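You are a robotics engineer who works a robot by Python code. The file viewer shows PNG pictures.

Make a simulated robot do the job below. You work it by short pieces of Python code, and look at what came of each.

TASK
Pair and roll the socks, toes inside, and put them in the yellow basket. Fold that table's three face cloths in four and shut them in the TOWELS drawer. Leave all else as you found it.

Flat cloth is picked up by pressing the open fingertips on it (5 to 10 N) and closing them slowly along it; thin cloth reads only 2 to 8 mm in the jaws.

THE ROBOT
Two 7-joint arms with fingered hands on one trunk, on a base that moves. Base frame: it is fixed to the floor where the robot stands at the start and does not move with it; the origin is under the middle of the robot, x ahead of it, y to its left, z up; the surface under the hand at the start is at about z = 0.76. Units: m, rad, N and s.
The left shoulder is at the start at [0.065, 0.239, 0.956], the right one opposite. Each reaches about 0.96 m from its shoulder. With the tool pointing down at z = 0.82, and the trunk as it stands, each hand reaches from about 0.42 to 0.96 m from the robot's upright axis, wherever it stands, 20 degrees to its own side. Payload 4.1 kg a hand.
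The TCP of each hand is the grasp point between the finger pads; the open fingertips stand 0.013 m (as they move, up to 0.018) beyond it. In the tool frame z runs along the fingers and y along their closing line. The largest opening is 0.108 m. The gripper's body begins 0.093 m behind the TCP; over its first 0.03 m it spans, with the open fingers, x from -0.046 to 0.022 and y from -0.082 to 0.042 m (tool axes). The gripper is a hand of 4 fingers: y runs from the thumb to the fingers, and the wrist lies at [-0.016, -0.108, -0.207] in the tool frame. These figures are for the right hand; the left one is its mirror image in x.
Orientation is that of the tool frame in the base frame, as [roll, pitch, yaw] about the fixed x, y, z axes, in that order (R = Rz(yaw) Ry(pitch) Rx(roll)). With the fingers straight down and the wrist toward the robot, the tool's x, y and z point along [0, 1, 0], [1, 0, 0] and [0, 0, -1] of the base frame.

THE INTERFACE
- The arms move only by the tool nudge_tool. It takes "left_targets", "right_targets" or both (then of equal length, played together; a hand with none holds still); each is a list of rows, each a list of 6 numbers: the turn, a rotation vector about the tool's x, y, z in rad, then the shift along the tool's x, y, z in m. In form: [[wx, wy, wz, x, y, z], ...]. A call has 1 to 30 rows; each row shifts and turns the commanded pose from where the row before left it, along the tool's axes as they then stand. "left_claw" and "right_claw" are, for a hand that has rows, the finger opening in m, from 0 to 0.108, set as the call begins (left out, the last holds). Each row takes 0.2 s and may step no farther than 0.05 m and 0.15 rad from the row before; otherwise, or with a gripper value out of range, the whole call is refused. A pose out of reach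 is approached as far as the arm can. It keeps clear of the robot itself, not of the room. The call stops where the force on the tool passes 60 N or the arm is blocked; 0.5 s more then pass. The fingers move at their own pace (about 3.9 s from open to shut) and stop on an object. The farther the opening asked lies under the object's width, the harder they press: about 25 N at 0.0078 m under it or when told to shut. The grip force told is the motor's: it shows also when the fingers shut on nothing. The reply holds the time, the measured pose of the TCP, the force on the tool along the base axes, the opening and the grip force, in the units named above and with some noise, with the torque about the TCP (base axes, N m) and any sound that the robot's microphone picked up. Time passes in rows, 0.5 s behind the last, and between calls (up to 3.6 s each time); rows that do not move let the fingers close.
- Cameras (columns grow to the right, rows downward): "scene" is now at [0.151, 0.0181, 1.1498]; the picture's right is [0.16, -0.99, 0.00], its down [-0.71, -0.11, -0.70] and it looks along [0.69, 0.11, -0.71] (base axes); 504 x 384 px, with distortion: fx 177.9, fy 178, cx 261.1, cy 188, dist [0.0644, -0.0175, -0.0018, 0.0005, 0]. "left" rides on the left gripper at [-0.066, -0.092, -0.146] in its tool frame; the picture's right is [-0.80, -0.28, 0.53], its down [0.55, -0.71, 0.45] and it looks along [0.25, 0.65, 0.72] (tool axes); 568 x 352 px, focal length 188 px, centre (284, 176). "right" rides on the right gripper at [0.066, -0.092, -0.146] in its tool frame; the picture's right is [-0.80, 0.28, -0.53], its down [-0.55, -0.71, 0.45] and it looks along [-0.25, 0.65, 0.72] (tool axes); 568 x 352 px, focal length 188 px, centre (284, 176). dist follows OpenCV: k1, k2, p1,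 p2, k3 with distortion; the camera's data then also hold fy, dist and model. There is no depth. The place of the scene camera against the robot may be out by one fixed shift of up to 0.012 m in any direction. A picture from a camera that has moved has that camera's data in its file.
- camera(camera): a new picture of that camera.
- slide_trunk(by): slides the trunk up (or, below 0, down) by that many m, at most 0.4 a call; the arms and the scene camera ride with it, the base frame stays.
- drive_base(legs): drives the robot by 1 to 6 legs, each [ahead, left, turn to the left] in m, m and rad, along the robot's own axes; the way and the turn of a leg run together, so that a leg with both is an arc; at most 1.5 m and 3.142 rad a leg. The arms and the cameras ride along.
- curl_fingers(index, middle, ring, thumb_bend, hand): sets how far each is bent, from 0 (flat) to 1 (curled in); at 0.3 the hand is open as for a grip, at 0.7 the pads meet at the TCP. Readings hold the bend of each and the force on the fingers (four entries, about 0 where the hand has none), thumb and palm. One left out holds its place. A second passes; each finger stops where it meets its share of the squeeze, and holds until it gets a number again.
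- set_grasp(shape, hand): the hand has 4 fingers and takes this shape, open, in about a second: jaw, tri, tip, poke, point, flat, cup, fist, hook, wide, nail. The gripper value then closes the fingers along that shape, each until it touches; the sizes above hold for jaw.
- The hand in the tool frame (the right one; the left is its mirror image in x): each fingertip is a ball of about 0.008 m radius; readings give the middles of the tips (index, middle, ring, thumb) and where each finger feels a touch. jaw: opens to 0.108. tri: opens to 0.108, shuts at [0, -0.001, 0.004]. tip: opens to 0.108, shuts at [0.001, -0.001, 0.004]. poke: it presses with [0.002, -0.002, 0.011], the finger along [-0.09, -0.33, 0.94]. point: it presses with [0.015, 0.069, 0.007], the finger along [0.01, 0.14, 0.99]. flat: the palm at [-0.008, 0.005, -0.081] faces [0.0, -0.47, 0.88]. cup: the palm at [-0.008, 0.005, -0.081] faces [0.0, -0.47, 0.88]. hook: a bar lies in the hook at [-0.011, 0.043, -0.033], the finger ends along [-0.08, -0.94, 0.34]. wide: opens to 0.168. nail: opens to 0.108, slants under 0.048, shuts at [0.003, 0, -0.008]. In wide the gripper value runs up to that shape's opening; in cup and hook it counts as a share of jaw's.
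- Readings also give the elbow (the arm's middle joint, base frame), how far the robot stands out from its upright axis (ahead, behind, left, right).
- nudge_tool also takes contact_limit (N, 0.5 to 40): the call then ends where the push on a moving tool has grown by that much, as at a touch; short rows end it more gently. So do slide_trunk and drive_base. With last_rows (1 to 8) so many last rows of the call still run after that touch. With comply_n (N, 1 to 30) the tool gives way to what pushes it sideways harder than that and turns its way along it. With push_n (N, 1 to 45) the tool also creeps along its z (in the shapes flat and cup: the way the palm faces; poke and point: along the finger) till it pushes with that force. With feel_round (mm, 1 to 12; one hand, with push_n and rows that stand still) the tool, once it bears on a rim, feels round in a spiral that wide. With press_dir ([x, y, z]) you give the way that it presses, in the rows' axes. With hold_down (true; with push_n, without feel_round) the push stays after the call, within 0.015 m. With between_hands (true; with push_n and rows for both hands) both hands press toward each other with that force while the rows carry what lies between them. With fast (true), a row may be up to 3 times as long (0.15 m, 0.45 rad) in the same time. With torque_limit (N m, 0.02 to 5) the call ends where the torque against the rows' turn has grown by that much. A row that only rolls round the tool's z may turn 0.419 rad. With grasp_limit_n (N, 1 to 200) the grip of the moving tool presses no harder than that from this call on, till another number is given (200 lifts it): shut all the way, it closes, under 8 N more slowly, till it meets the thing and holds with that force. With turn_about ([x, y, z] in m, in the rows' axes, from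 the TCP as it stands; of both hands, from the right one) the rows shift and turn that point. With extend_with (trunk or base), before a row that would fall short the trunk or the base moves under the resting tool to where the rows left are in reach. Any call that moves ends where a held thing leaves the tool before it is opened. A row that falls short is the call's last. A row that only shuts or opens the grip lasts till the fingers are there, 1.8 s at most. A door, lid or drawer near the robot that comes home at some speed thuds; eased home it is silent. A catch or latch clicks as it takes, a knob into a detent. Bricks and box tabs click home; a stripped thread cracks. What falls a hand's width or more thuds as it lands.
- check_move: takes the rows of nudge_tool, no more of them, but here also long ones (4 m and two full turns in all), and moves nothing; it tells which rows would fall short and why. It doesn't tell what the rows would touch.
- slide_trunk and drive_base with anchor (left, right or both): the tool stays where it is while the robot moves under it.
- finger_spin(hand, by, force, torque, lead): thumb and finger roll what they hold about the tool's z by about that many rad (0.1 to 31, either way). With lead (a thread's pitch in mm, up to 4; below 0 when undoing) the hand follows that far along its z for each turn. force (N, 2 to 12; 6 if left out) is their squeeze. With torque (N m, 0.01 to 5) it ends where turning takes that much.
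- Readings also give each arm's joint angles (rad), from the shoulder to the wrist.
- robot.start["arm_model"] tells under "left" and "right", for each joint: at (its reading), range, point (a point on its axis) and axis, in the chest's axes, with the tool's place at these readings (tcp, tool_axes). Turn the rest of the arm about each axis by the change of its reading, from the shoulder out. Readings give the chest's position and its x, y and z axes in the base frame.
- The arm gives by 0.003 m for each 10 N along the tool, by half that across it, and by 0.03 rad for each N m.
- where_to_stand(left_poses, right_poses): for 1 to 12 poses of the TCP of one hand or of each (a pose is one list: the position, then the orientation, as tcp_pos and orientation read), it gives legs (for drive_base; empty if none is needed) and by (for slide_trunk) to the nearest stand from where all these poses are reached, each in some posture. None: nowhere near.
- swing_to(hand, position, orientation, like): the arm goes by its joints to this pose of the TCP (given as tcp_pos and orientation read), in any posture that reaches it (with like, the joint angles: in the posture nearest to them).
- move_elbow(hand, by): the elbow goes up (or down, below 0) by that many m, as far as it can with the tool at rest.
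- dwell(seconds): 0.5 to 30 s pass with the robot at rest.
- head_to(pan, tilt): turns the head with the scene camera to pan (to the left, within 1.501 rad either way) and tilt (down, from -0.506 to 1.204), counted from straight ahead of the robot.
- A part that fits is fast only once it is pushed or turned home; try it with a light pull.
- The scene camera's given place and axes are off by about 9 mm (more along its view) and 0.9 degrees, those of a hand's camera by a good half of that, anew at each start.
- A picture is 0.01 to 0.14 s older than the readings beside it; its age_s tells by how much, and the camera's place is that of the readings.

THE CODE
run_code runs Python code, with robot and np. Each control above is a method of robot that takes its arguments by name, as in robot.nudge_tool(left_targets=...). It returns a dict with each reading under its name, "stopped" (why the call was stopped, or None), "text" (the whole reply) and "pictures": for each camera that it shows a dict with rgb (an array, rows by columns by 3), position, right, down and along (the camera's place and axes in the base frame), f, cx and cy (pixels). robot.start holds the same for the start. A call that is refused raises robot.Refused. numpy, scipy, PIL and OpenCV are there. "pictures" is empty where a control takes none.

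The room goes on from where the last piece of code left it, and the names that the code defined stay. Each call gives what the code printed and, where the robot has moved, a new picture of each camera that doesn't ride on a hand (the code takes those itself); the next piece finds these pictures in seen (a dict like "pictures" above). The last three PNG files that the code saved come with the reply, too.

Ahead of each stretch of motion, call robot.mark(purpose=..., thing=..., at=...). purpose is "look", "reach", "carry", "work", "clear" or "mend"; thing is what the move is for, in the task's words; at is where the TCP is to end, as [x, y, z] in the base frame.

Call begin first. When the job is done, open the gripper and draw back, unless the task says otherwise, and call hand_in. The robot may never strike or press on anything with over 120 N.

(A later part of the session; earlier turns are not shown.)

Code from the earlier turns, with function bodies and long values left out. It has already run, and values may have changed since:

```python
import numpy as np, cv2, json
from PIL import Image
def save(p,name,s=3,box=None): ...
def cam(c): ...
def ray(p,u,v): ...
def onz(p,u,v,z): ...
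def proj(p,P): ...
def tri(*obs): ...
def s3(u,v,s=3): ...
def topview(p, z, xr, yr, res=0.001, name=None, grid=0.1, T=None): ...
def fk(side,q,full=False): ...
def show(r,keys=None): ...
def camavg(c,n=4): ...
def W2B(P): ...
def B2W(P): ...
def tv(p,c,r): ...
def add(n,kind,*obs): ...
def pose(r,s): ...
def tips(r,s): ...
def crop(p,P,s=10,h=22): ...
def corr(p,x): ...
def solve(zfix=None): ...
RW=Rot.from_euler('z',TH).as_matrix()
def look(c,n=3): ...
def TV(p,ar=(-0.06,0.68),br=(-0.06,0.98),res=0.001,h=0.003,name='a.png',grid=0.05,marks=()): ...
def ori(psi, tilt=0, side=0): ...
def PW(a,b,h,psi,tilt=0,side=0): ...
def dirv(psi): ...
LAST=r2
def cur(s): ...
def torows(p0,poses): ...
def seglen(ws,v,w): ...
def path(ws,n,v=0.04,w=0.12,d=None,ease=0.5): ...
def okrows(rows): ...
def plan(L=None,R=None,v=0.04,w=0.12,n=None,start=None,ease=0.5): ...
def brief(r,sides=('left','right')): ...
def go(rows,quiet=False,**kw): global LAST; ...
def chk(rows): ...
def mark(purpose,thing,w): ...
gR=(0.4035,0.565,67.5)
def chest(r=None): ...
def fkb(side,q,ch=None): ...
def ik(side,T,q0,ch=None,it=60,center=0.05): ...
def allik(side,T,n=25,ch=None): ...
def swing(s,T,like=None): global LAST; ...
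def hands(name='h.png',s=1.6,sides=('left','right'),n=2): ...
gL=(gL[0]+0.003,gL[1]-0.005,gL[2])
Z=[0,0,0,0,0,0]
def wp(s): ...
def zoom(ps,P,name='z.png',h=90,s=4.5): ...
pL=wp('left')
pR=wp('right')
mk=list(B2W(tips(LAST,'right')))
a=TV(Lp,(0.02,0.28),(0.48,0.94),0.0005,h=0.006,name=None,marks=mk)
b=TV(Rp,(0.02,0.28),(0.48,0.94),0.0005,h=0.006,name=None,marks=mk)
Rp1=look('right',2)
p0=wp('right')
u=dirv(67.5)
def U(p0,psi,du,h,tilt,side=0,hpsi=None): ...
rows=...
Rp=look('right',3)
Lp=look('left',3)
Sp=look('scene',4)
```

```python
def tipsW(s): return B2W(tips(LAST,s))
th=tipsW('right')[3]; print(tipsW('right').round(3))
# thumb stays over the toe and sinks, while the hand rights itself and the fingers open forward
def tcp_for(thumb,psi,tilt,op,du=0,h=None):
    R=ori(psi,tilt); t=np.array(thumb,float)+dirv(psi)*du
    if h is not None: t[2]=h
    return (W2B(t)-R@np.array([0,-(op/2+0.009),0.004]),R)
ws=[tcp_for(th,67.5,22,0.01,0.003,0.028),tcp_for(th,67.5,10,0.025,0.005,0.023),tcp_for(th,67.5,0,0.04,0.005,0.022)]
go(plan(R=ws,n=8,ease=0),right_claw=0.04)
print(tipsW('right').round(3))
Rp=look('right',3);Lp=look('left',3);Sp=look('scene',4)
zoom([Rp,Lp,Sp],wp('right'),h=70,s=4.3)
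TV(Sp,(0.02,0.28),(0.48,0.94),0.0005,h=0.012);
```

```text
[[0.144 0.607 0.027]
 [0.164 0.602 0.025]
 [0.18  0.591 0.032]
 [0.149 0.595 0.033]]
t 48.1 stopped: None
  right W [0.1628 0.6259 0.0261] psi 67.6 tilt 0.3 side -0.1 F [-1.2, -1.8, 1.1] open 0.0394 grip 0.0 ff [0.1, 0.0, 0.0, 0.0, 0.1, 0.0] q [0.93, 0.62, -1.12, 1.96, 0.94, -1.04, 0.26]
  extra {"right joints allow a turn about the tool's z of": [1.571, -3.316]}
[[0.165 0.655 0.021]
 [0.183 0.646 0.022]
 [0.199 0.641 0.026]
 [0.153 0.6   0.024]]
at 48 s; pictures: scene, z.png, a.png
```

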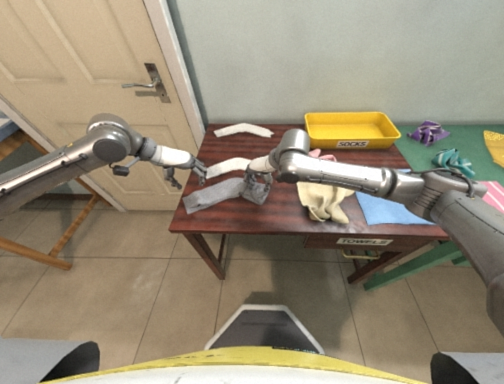

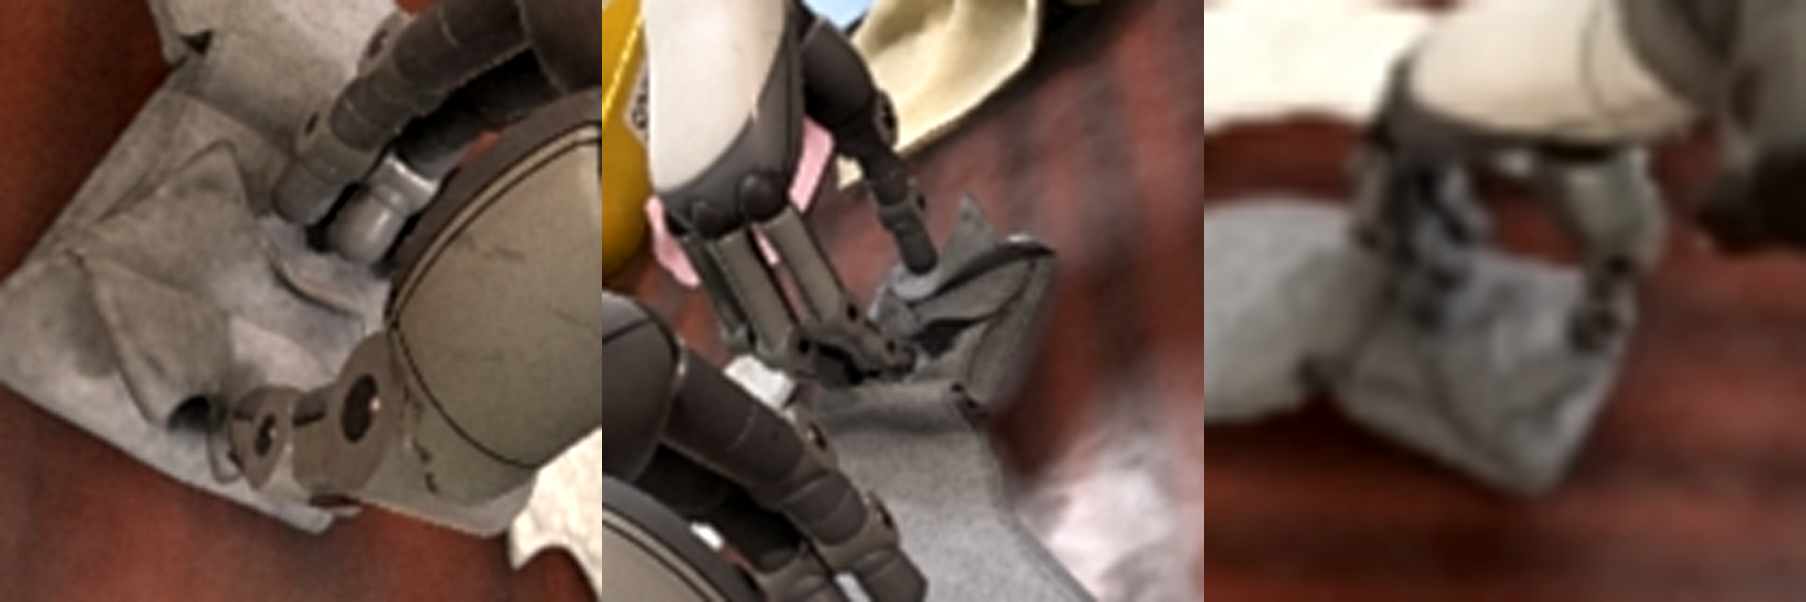

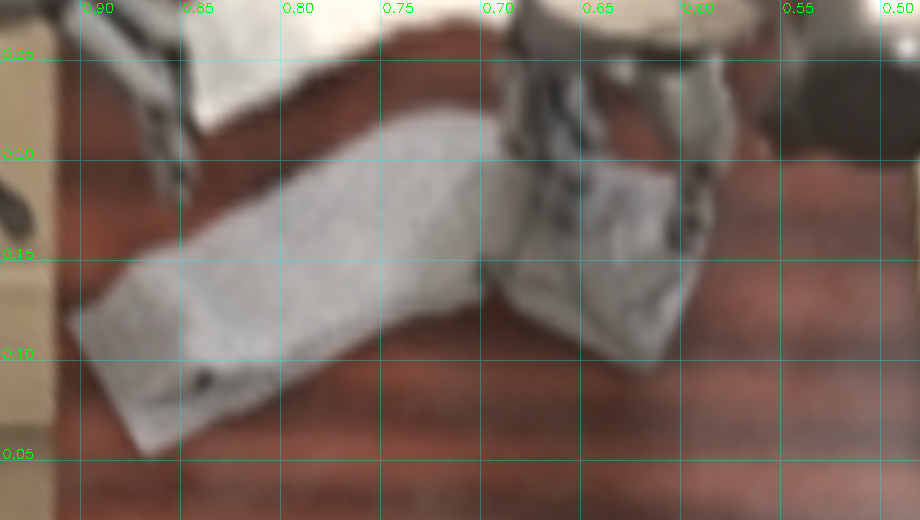

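```python
p1=wp('right')
mark('clear','toes of the grey pair',p1+[0,0,0.03])
go(plan(R=[U(p1,67.5,0,0.04,0),U(p1,67.5,-0.012,0.06,0)],v=0.007),right_claw=0.05)
Rp=look('right',3);Lp=look('left',3);Sp=look('scene',4)
C=np.array([0.155,0.63,0.01])
zoom([Rp,Lp,Sp],C,h=70,s=4.3)
TV(Sp,(0.02,0.28),(0.48,0.94),0.0005,h=0.012);
```

```text
t 49.9 stopped: None
  right W [0.1577 0.615  0.0601] psi 67.6 tilt -0.1 side 0.1 F [-1.4, -1.9, -0.7] open 0.0481 grip 0.1 ff [0.1, 0.0, 0.0, 0.1, 0.1, 0.1] q [0.96, 0.67, -1.08, 2.03, 1.0, -1.08, 0.29]
  extra {"right joints allow a turn about the tool's z of": [2.443, -3.316]}
at 50 s; pictures: scene, z.png, a.png
```

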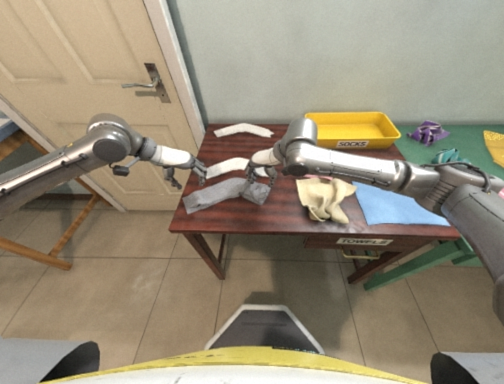

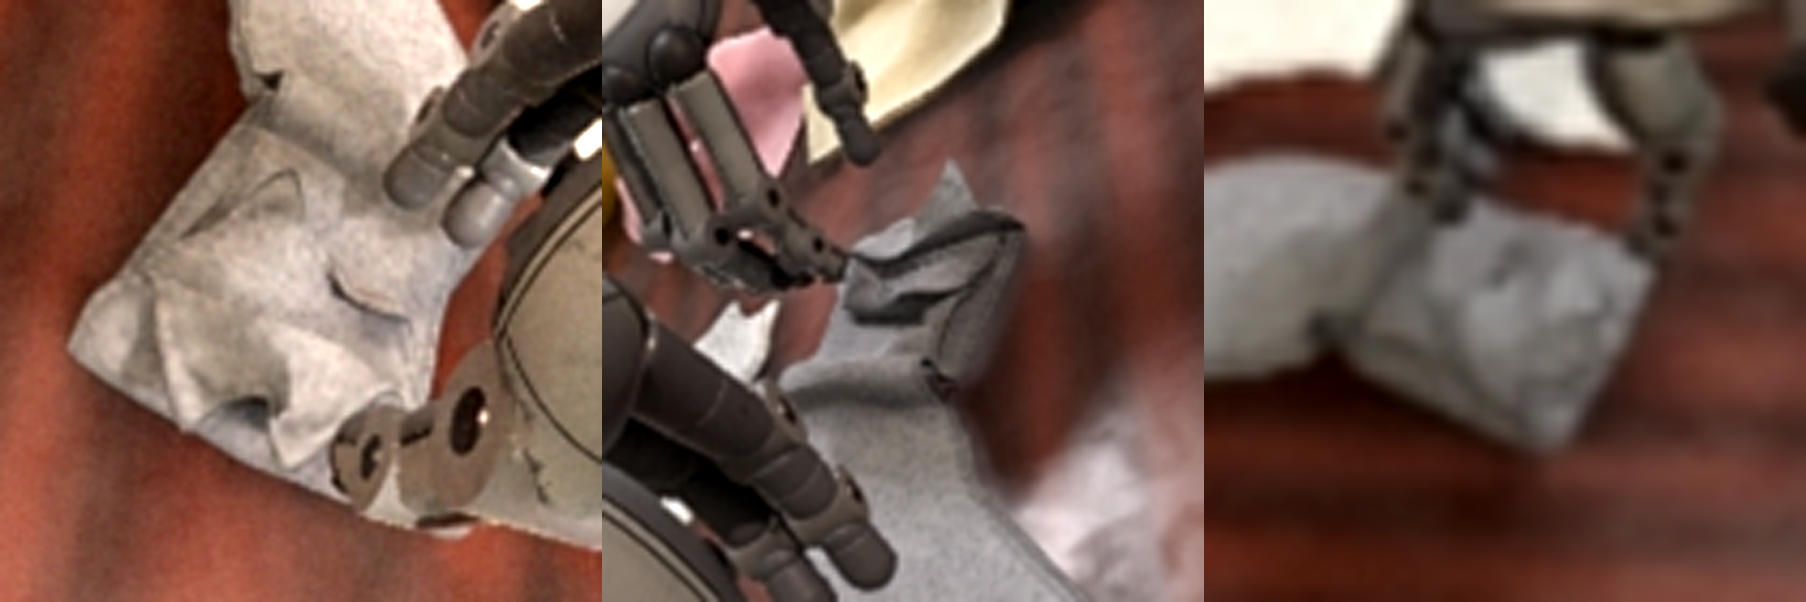

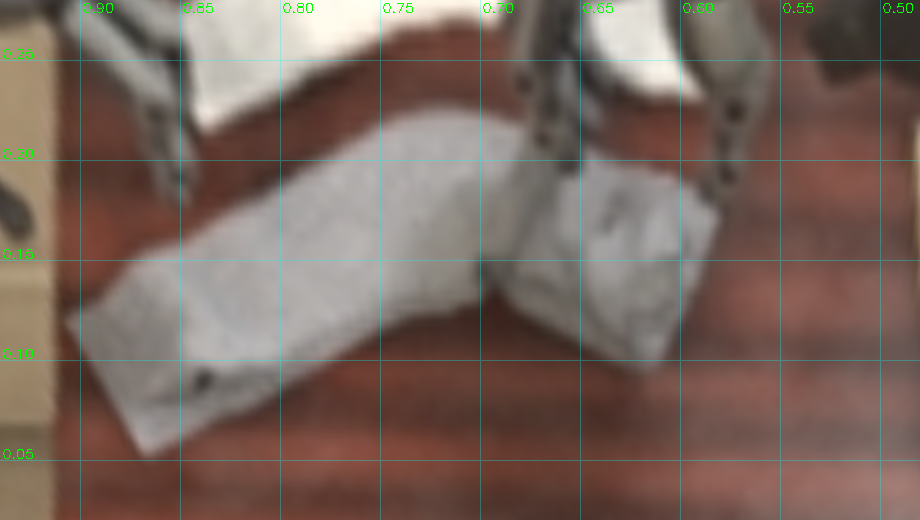

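```python
c=np.array([0.138,0.597,0]); psi=68
mark('work','grey pair',c+[0,0,0.02])
ws=[tcp_for(c,psi,-12,0.036,-0.02,0.035),tcp_for(c,psi,-16,0.034,-0.016,0.013)]
rows=plan(R=ws,v=0.008,w=0.08); go(rows,right_claw=0.034,quiet=True)
go(dict(right_targets=[Z]*4),push_n=4); print(tipsW('right').round(3))
Rp1=look('right',2)
def wrows(s,d,n): # n rows that shift by d (table frame) in all
    R=cur(s)[1]; return [[0,0,0]+[float(x) for x in R.T@RW@np.asarray(d,float)/n]]*n
go(dict(right_targets=wrows('right',dirv(psi)*0.012+[0,0,-0.002],6)+[Z]*2),right_claw=0); print(tipsW('right').round(3))
Rp=look('right',3);Lp=look('left',3)
zoom([Rp1,Rp,Lp],wp('right'),h=60,s=5)
```

```text
t 52.5 stopped: None
  right W [0.1416 0.6045 0.0214] psi 67.6 tilt -15.9 side 0.0 F [-1.9, -3.4, 3.4] open 0.0328 grip 0.0 ff [0.0, 0.1, 0.1, 0.1, 6.3, 0.0] q [0.69, 0.73, -1.03, 2.08, 0.81, -0.77, 0.19]
  extra {'left_mean force': [0.24, 0.44, -0.95], 'right_mean force': [-0.94, -2.86, 1.34], 'right_touch': [None, None, None, [0.0015, -0.0296, 0.0131]], "right joints allow a turn about the tool's z of": [1.92, -4.887]}
[[0.143 0.63  0.024]
 [0.16  0.624 0.025]
 [0.177 0.617 0.029]
 [0.134 0.583 0.011]]
t 54.6 stopped: None
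  right W [0.1458 0.6163 0.0189] psi 67.6 tilt -16.1 side 0.1 F [-2.4, -2.2, 3.8] open 0.0 grip 25.5 ff [0.1, 0.0, 0.0, 0.0, 2.8, 0.0] q [0.7, 0.7, -1.04, 2.05, 0.8, -0.77, 0.19]
  extra {'left_mean force': [0.12, -0.64, -1.14], 'right_mean force': [-2.28, -1.69, 4.71], 'right_touch': [None, None, None, [0.0039, -0.0172, 0.0145]], "right joints allow a turn about the tool's z of": [1.92, -4.887]}
[[0.14  0.624 0.015]
 [0.156 0.62  0.015]
 [0.172 0.607 0.019]
 [0.142 0.607 0.011]]
at 55 s; pictures: scene, z.png
```

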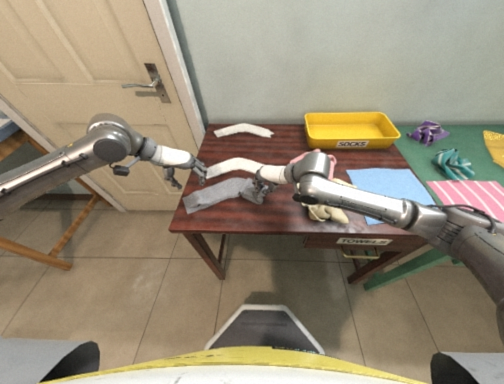

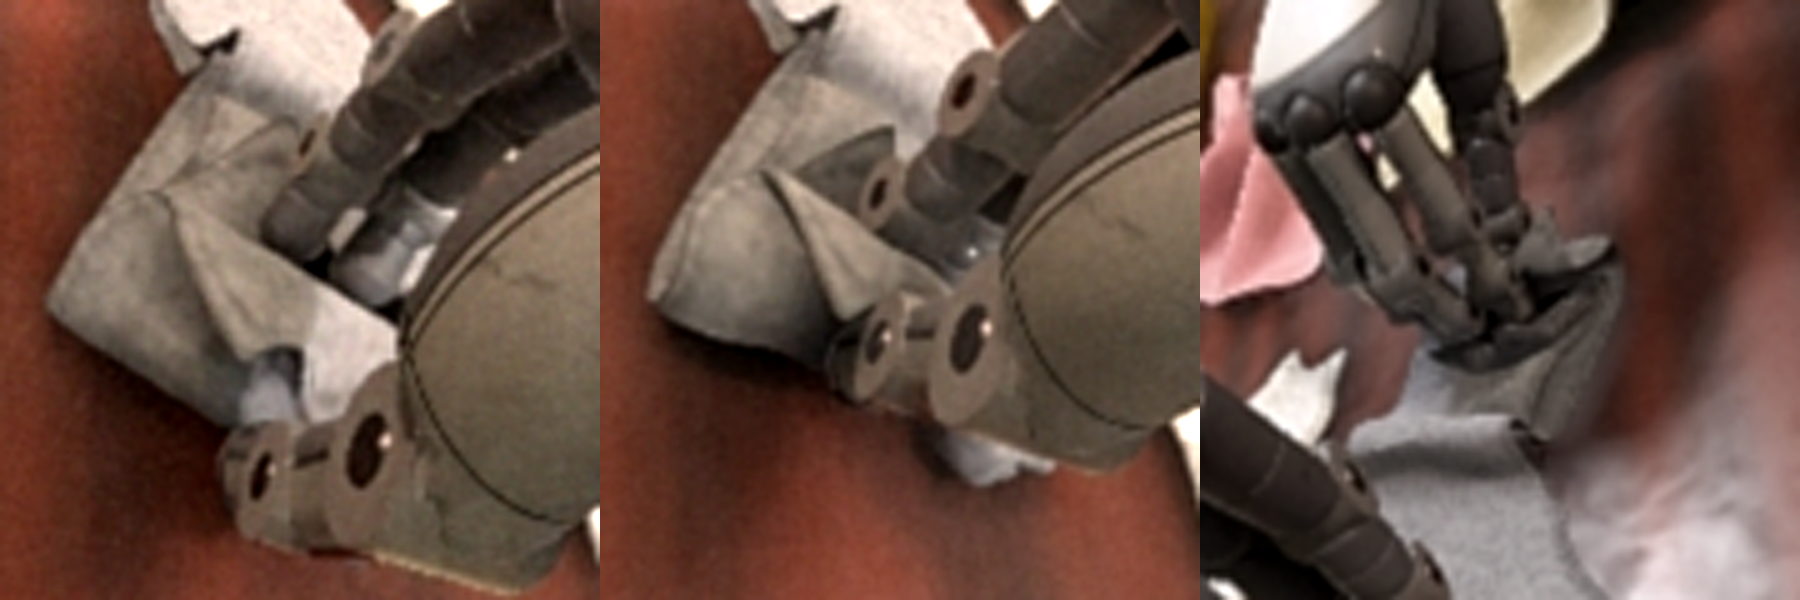

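```python
p0=wp('right')
rows=plan(R=[U(p0,68,-0.012,0.032,-10),U(p0,68,-0.005,0.054,3),U(p0,68,0.02,0.062,18),U(p0,68,0.044,0.056,30),U(p0,68,0.054,0.044,35)],v=0.011,w=0.09)
mark('work','grey pair',p0+dirv(68)*0.054+[0,0,0.025])
chk(rows);go(rows)
Rp=look('right',3);Lp=look('left',3);Sp=look('scene',4)
zoom([Rp,Lp,Sp],wp('right')-[0,0,0.02],h=70,s=4.3)
```

```text
11 rows: every row is in reach
right fingertips at the last pose, as now bent (base frame): [[0.869, 0.756, 0.814], [0.884, 0.749, 0.812], [0.901, 0.737, 0.819], [0.871, 0.741, 0.824]]
t 57.6 stopped: None
  right W [0.1661 0.6666 0.0424] psi 68.0 tilt 34.7 side 0.1 F [-0.4, -1.7, 0.9] open 0.0 grip 25.3 ff [0.1, 0.0, 0.0, 0.0, 0.1, 0.0] q [1.29, 0.29, -1.26, 1.53, 1.29, -1.52, 0.27]
  extra {"right joints allow a turn about the tool's z of": [1.396, -1.047]}
at 58 s; pictures: scene, z.png
```

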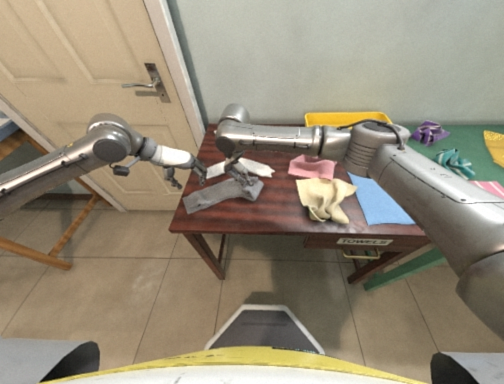

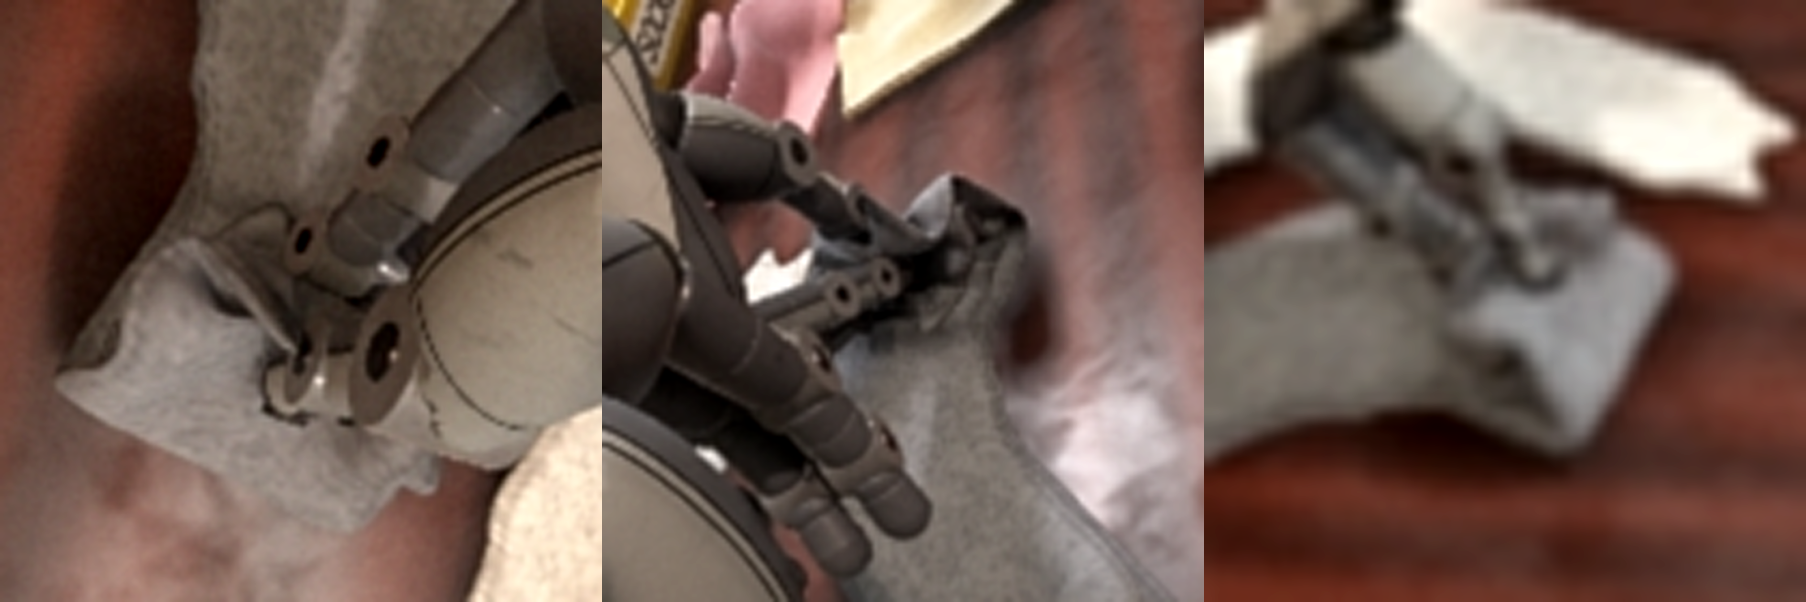

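```python
p1=wp('right')
go(plan(R=[U(p1,68,0.012,0.038,35)],n=2,ease=0),quiet=True)
th=tipsW('right')[3]; print(tipsW('right').round(3))
mark('clear','grey pair',p1+[0,0,0.03])
ws=[tcp_for(th,68,24,0.008,0.002,0.036),tcp_for(th,68,12,0.018,0.005,0.034),tcp_for(th,70,5,0.024,0.008,0.04),tcp_for(th,78,0,0.024,0.0,0.068)]
go(plan(R=ws,n=8,ease=0,v=0.01,w=0.1),right_claw=0.024)
Rp=look('right',3);Lp=look('left',3);Sp=look('scene',4)
C=np.array([0.17,0.675,0.015])
zoom([Rp,Lp,Sp],C,h=70,s=4.3)
TV(Sp,(0.02,0.28),(0.48,0.94),0.0005,h=0.015);
```

```text
[[0.162 0.682 0.032]
 [0.179 0.674 0.029]
 [0.196 0.668 0.036]
 [0.165 0.666 0.04 ]]
t 60.7 stopped: None
  right W [0.1691 0.6861 0.0721] psi 78.0 tilt -0.3 side -0.3 F [-1.9, -1.7, -2.3] open 0.0232 grip 0.1 ff [0.0, 0.0, 0.1, 0.1, 0.0, 0.0] q [1.08, 0.52, -1.12, 1.87, 1.14, -1.05, 0.11]
  extra {"right joints allow a turn about the tool's z of": [2.618, -3.142]}
at 61 s; pictures: scene, z.png, a.png
```

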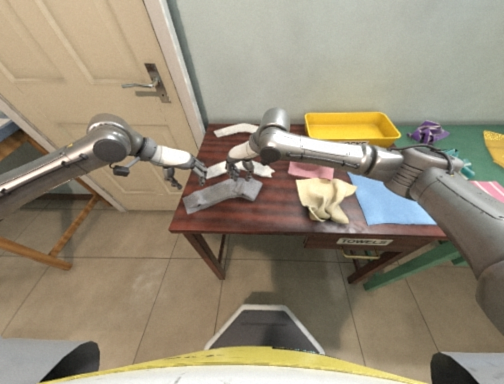

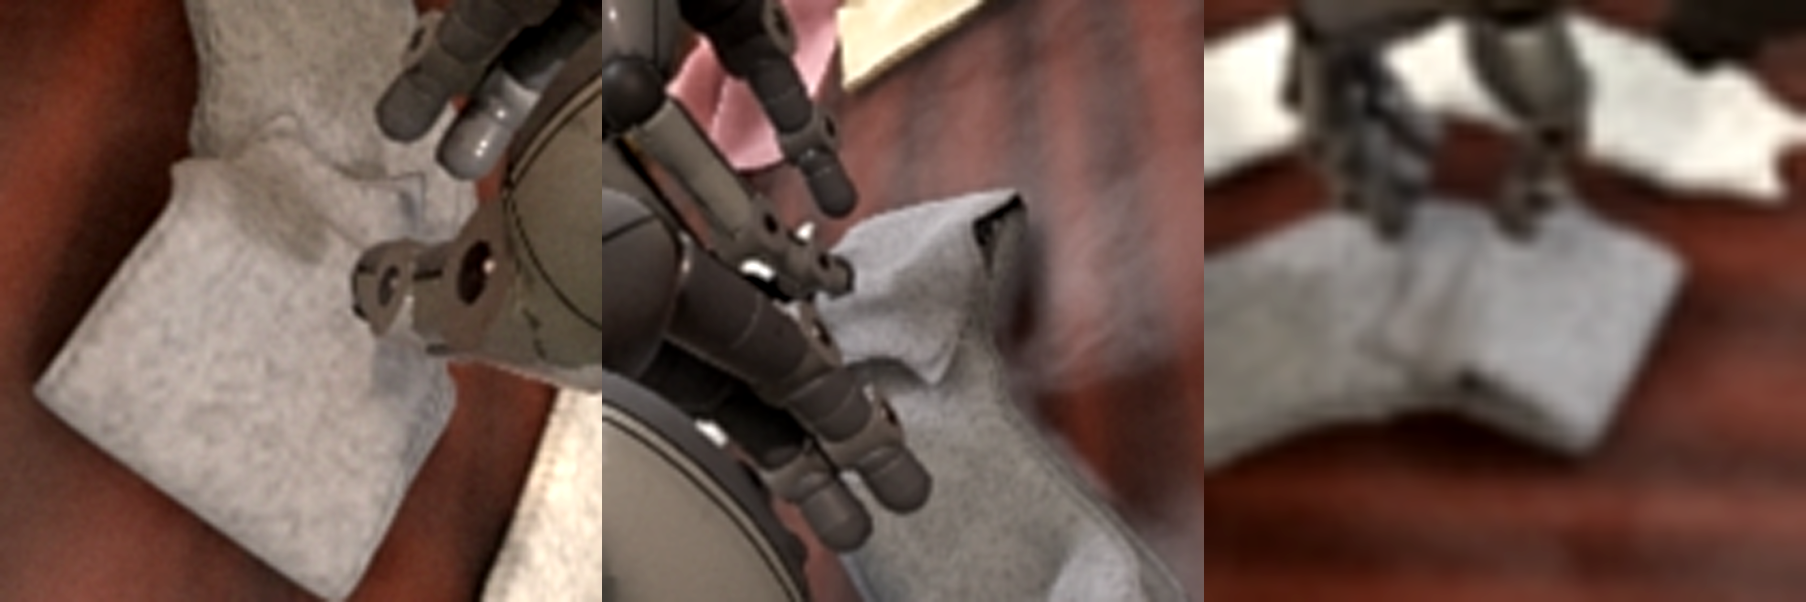

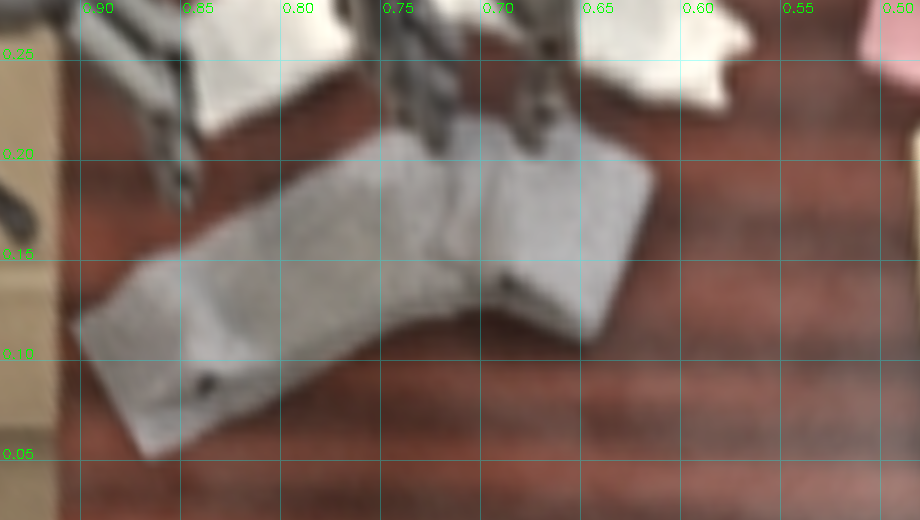

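```python
def track(side,poses,q=None,ch=None):
    q=np.array(LAST[side+'_joint angles']) if q is None else q
    for T in poses:
        q,e,el=ik(side,T,q,ch); print('  ',B2W(T[0]).round(3),q.round(2),'err %.3f'%e,'elbow',B2W(el).round(2))
    return q
track('left',[PW(0.14,0.75,0.08,-85,10),PW(0.155,0.635,0.02,-102,22),PW(0.16,0.66,0.06,-98,0),PW(0.168,0.73,0.045,-88,-35),PW(0.17,0.7,0.02,-80,22),PW(0.14,0.8,0.05,-60,-35),PW(0.1,0.87,0.05,-60,-35)]);
print(); track('right',[PW(0.155,0.635,0.02,75,-22),PW(0.168,0.73,0.045,90,35),PW(0.17,0.7,0.02,100,-22),PW(0.14,0.8,0.05,120,35)]);
a=TV(Rp,(0.06,0.28),(0.56,0.82),0.0004,h=0.02,name=None);b=TV(Lp,(0.06,0.28),(0.56,0.82),0.0004,h=0.02,name=None);c_=TV(Sp,(0.06,0.28),(0.56,0.82),0.0004,h=0.02,name=None)
Image.fromarray(np.hstack([a,b,c_])).save('a.png')
```

```text
[0.14 0.75 0.08] [ 0.99  1.01 -1.02  2.09  1.49 -1.16 -0.29] err 0.000 elbow [-0.05  1.1   0.3 ]
   [0.155 0.635 0.02 ] [ 1.24  0.64 -1.36  1.84  1.42 -1.2  -0.37] err 0.000 elbow [0.04 0.96 0.31]
   [0.16 0.66 0.06] [ 1.05  0.82 -1.08  1.89  1.64 -1.06 -0.58] err 0.000 elbow [-0.01  1.04  0.28]
   [0.168 0.73  0.045] [ 0.46  0.69 -0.33  1.74  1.9  -1.18 -1.06] err 0.000 elbow [-0.14  1.06  0.12]
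   [0.17 0.7  0.02] [ 1.12  0.77 -1.26  1.88  1.31 -1.22 -0.09] err 0.000 elbow [0.01 1.02 0.29]
   [0.14 0.8  0.05] [ 0.72  1.35 -1.35  2.12  1.02  0.18  0.06] err 0.000 elbow [-0.18  1.19  0.32]
   [0.1  0.87 0.05] [ 0.58  1.5  -1.35  2.07  0.65  0.39  0.37] err 0.000 elbow [-0.23  1.21  0.35]

   [0.155 0.635 0.02 ] [ 0.73  0.68 -1.03  1.97  1.04 -0.63 -0.08] err 0.000 elbow [-0.06  0.17  0.17]
   [0.168 0.73  0.045] [ 1.51  0.14 -1.48  1.33  1.52 -1.32 -0.09] err 0.000 elbow [0.06 0.45 0.35]
   [0.17 0.7  0.02] [ 0.89  0.44 -0.91  1.58  1.68 -0.95 -0.84] err 0.000 elbow [-0.01  0.27  0.18]
   [0.14 0.8  0.05] [ 1.58 -0.03 -1.49  1.23  1.57 -1.32 -0.54] err 0.000 elbow [0.04 0.51 0.36]
at 61 s; pictures: a.png
```

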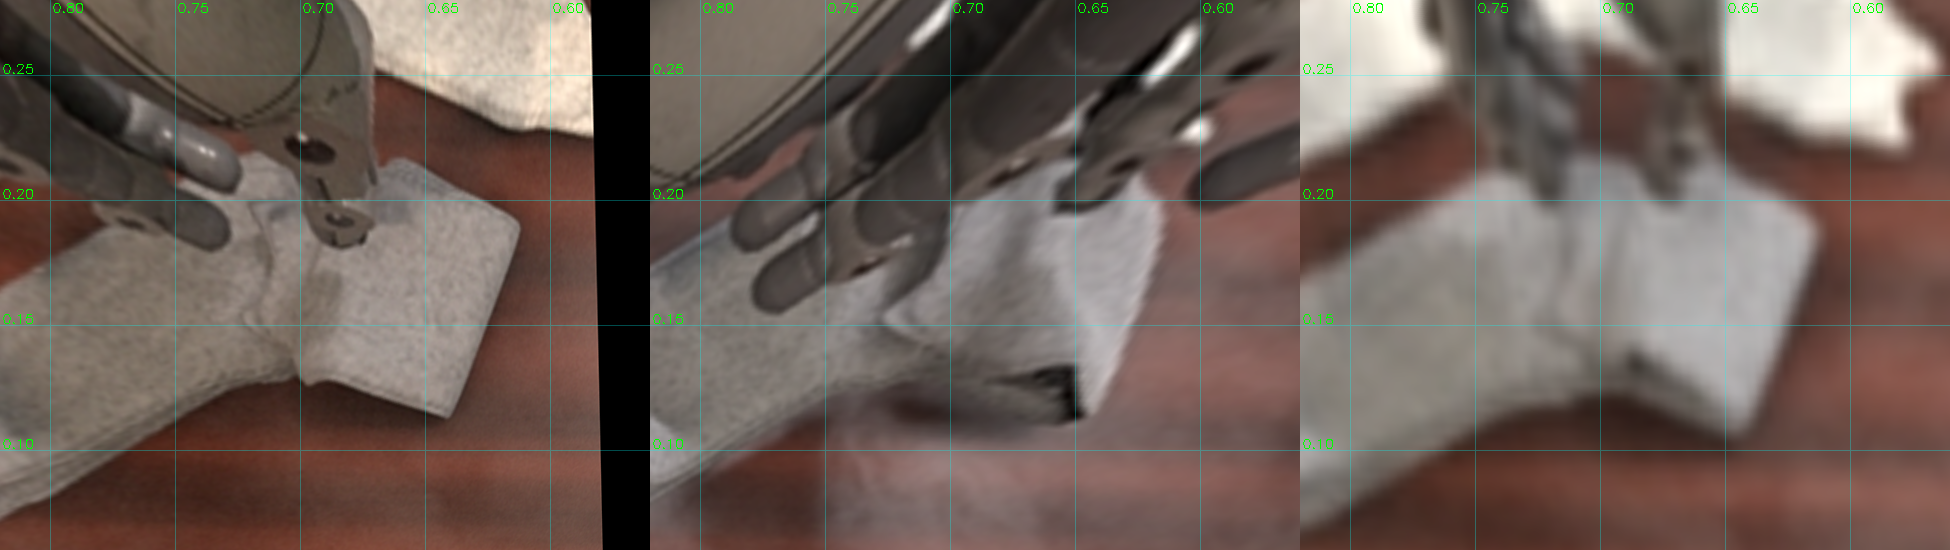

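```python
mark('work','grey pair',(0.163,0.661,0.018))
psi=72; th=np.array([0.149,0.617,0])
wsR=[tcp_for(th,psi,-2,0.077,0,0.06),tcp_for(th,psi,-2.5,0.077,0,0.045),tcp_for(th,psi,-2.5,0.077,0,0.0135)]
wsL=[PW(0.116,0.852,0.06,-60),PW(0.116,0.852,0.04,-60),PW(0.116,0.852,0.017,-60,-1)]
rows=plan(L=wsL,R=wsR,n=13,ease=0.3)
go(rows,right_claw=0.077)
print(tipsW('right').round(3),tipsW('left').round(3))
Rp=look('right',3);Lp=look('left',3);Sp=look('scene',4)
zoom([Rp,Lp,Sp],C,h=70,s=4.3)
```

```text
t 63.9 stopped: None
  left W [0.116  0.852  0.0179] psi -60.0 tilt -0.9 side -0.1 F [0.0, 0.8, 0.9] open 0.0522 grip 0.2 ff [0.0, 0.1, 0.0, 0.0, 0.0, 0.1] q [0.39, 1.11, -0.61, 2.19, 1.21, -0.99, -0.14]
  right W [0.1636 0.6612 0.0198] psi 72.1 tilt -2.1 side 0.0 F [-0.1, -1.1, 0.2] open 0.0763 grip 0.2 ff [0.0, 0.0, 0.1, 0.1, 0.1, 0.0] q [0.94, 0.56, -1.14, 1.89, 0.97, -0.98, 0.18]
  extra {"left joints allow a turn about the tool's z of": [3.491, -1.745], "right joints allow a turn about the tool's z of": [1.745, -3.142]}
[[0.169 0.708 0.017]
 [0.187 0.702 0.018]
 [0.204 0.696 0.021]
 [0.154 0.617 0.015]] [[0.125 0.819 0.015]
 [0.142 0.828 0.014]
 [0.157 0.837 0.018]
 [0.102 0.884 0.014]]
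at 64 s; pictures: scene, z.png
```

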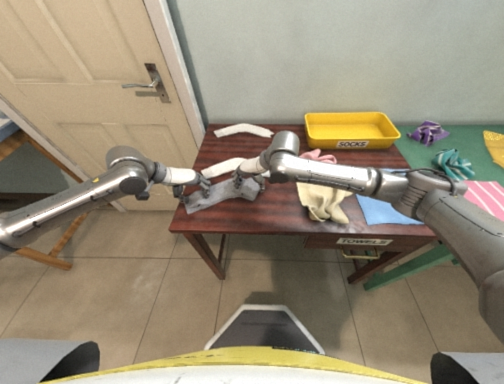

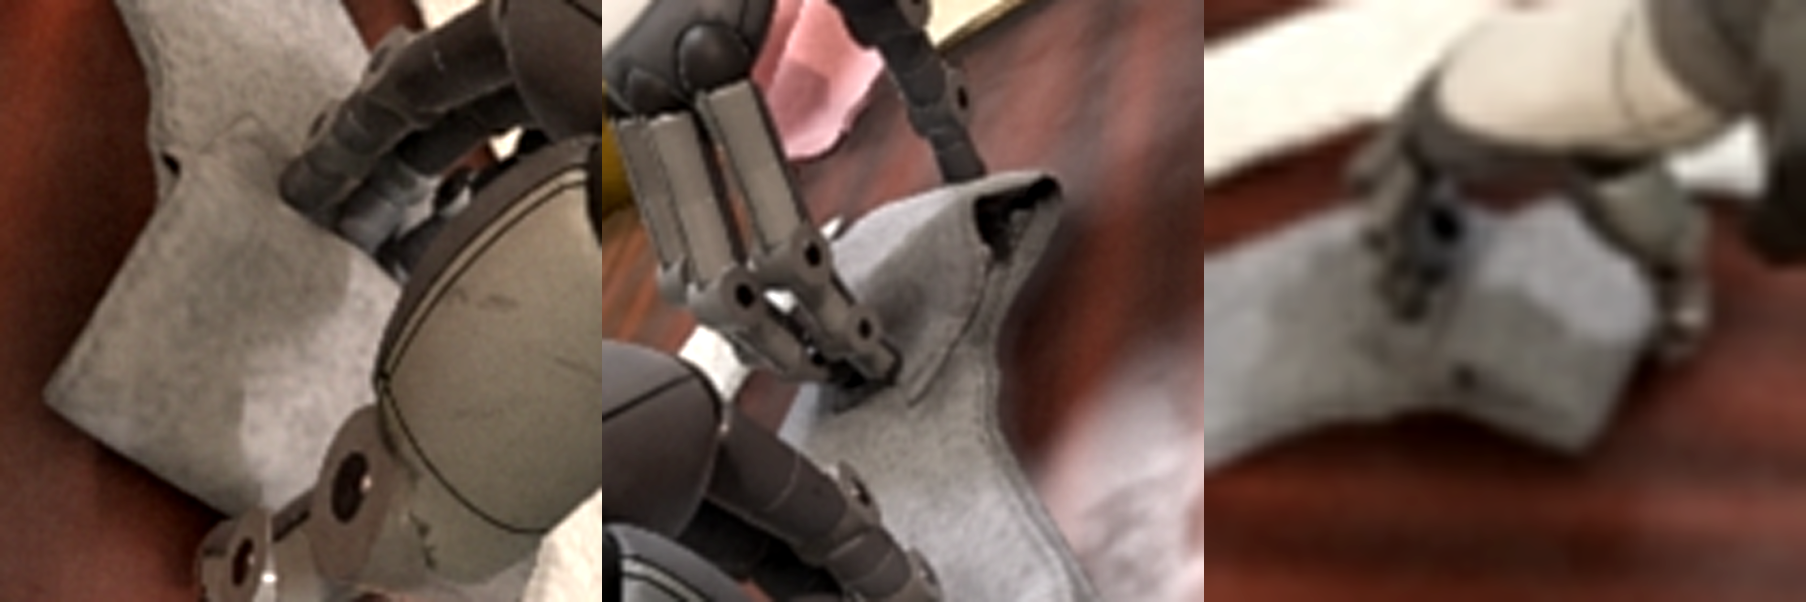

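```python
go(dict(right_targets=wrows('right',-dirv(psi)*0.0235+[0,0,-0.002],9),left_targets=wrows('left',[0,0,-0.002],9)),right_claw=0.03)
print(tipsW('right').round(3))
Rp=look('right',3);Lp=look('left',3);Sp=look('scene',4)
C=np.array([0.16,0.65,0.02])
zoom([Rp,Lp,Sp],C,h=70,s=4.3)
```

```text
t 66.1 stopped: None
  right W [0.156  0.6394 0.0181] psi 72.1 tilt -2.2 side -0.0 F [0.4, 1.1, 2.1] open 0.02 grip 1.4 ff [0.0, 0.0, 0.0, 0.0, 0.0, 0.1] q [0.92, 0.61, -1.13, 1.94, 0.97, -0.98, 0.18]
  left W [0.1159 0.8524 0.0171] psi -60.0 tilt -1.0 side -0.1 F [0.1, -1.4, 4.5] open 0.0519 grip 0.0 ff [0.0, 0.0, 0.0, 0.1, 0.1, 0.0] q [0.39, 1.11, -0.61, 2.19, 1.21, -0.99, -0.15]
  extra {"left joints allow a turn about the tool's z of": [3.491, -1.745], "right joints allow a turn about the tool's z of": [1.571, -3.316]}
[[0.153 0.657 0.015]
 [0.171 0.652 0.014]
 [0.187 0.642 0.017]
 [0.151 0.624 0.016]]
at 66 s; pictures: scene, z.png
```

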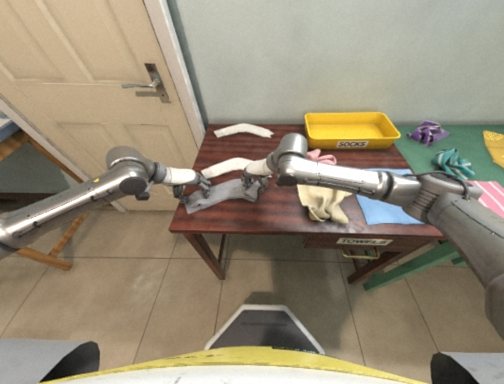

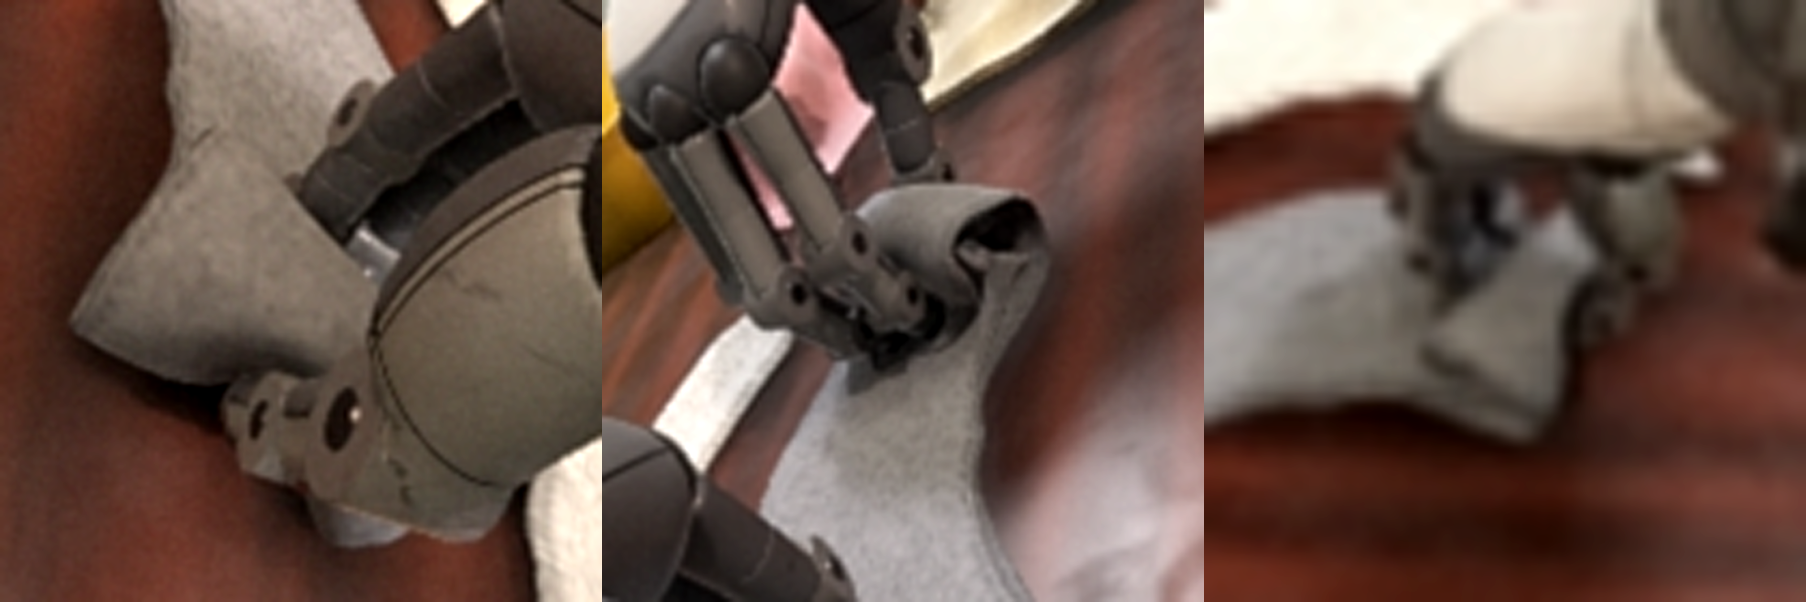

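```python
p1=wp('right')
go(plan(R=[U(p1,72,0.002,0.024,8),U(p1,72,0.006,0.03,18)],n=3,ease=0),quiet=True)
go(plan(R=[U(p1,72,0.012,0.034,14),U(p1,72,0.014,0.045,6),U(p1,72,0.01,0.07,-4),U(p1,72,-0.03,0.10,-10)],n=10,ease=0.2,v=0.01,w=0.15),right_claw=0.05)
Rp=look('right',3);Lp=look('left',3);Sp=look('scene',4)
zoom([Rp,Lp,Sp],C,h=70,s=4.3)
LAST=robot.set_grasp(shape='flat',hand='right'); print(LAST['right_fingertips'],LAST['right_bend'])
Sp=look('scene',4); save(Sp,'s.png',7,(180,110,340,230))
```

```text
t 69.9 stopped: None
  right W [0.1467 0.6103 0.0996] psi 72.0 tilt -10.4 side 0.0 F [-0.1, -0.3, -1.3] open 0.0473 grip 0.0 ff [0.2, 0.0, 0.1, 0.0, 0.0, 0.0] q [0.89, 0.76, -0.99, 2.13, 1.05, -0.94, 0.19]
  extra {"right joints allow a turn about the tool's z of": [1.571, -3.491]}
[[0.0129, 0.1022, -0.0237], [-0.0113, 0.11, -0.0158], [-0.0347, 0.0977, -0.0178], [0.0129, 0.049, -0.0258]] [0.02, 0.03, 0.06, 0.32]
at 71 s; pictures: scene, z.png, s.png
```

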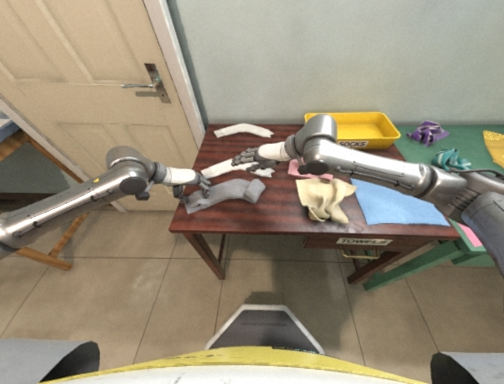

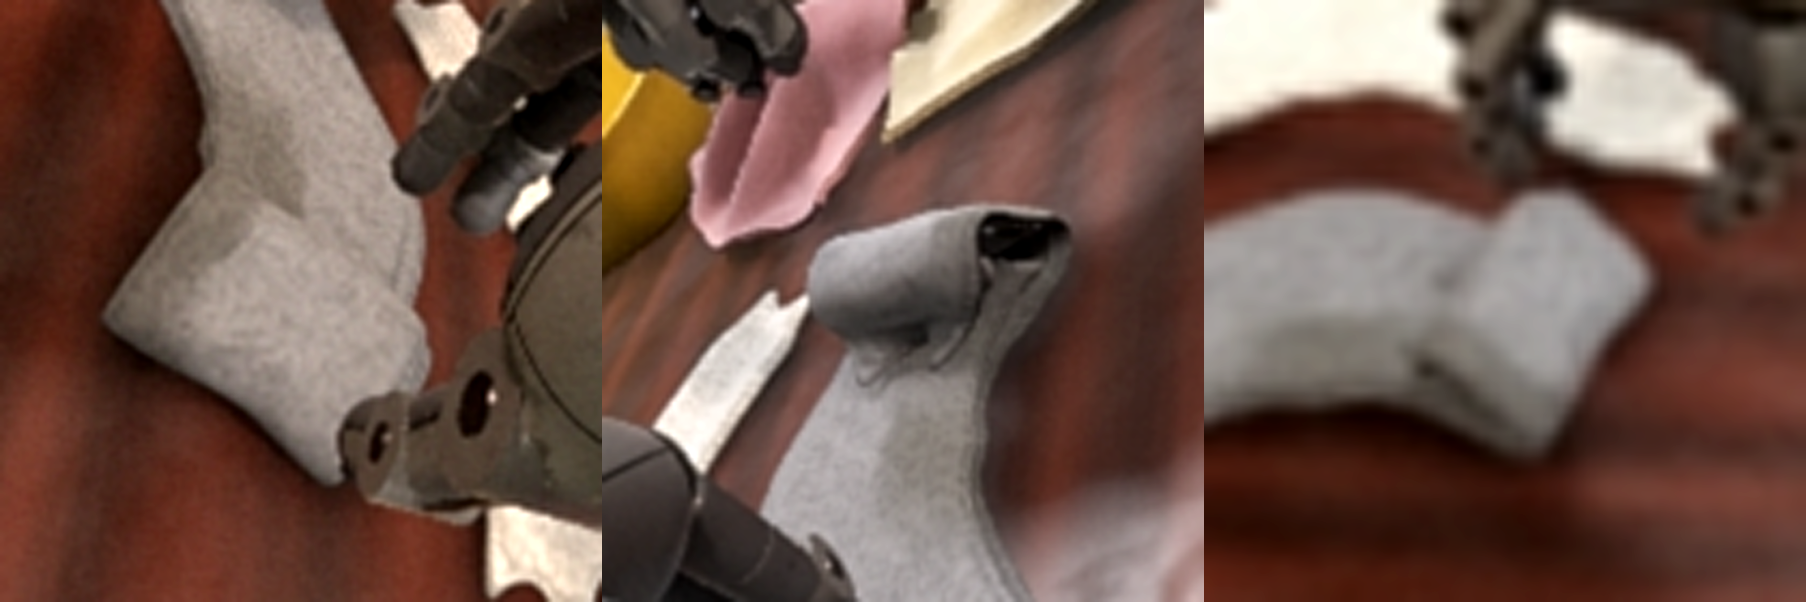

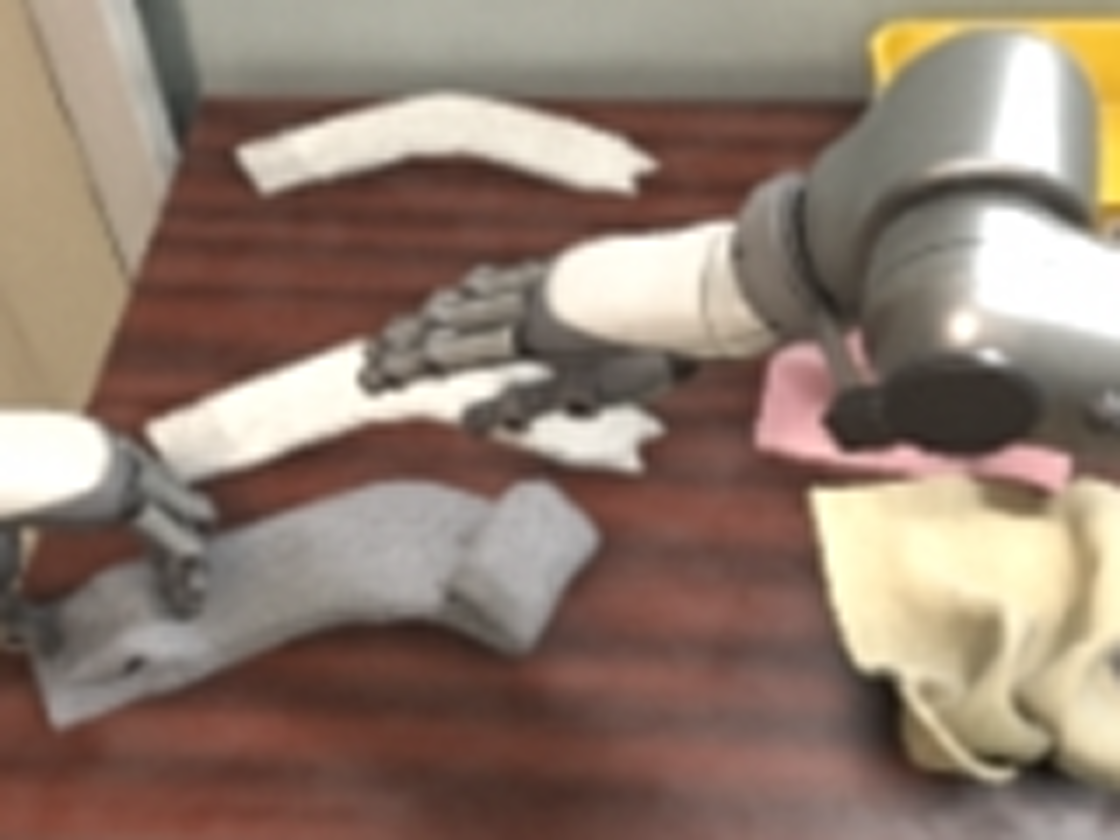

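```python
LAST=robot.curl_fingers(thumb_bend=0.0,hand='right'); print(LAST['right_fingertips'],LAST['right_bend'])
nrm=np.array([0,-0.47,0.88]); fw=np.array([0,0.88,0.47]); t=np.array(LAST['right_fingertips']); print(t@nrm,t@fw)
Sp=look('scene',4); save(Sp,'s.png',7,(180,110,340,230))
Lp,Rp=hands()
```

```text
[[0.0132, 0.1041, -0.0267], [-0.0105, 0.1153, -0.0206], [-0.036, 0.1049, -0.0245], [-0.0026, -0.0305, 0.0071]] [0.0, 0.0, 0.0, 0.06]
[-0.072423 -0.072319 -0.070863  0.020583] [ 0.079059  0.091782  0.080797 -0.023503]
at 72 s; pictures: scene, s.png, h.png
```

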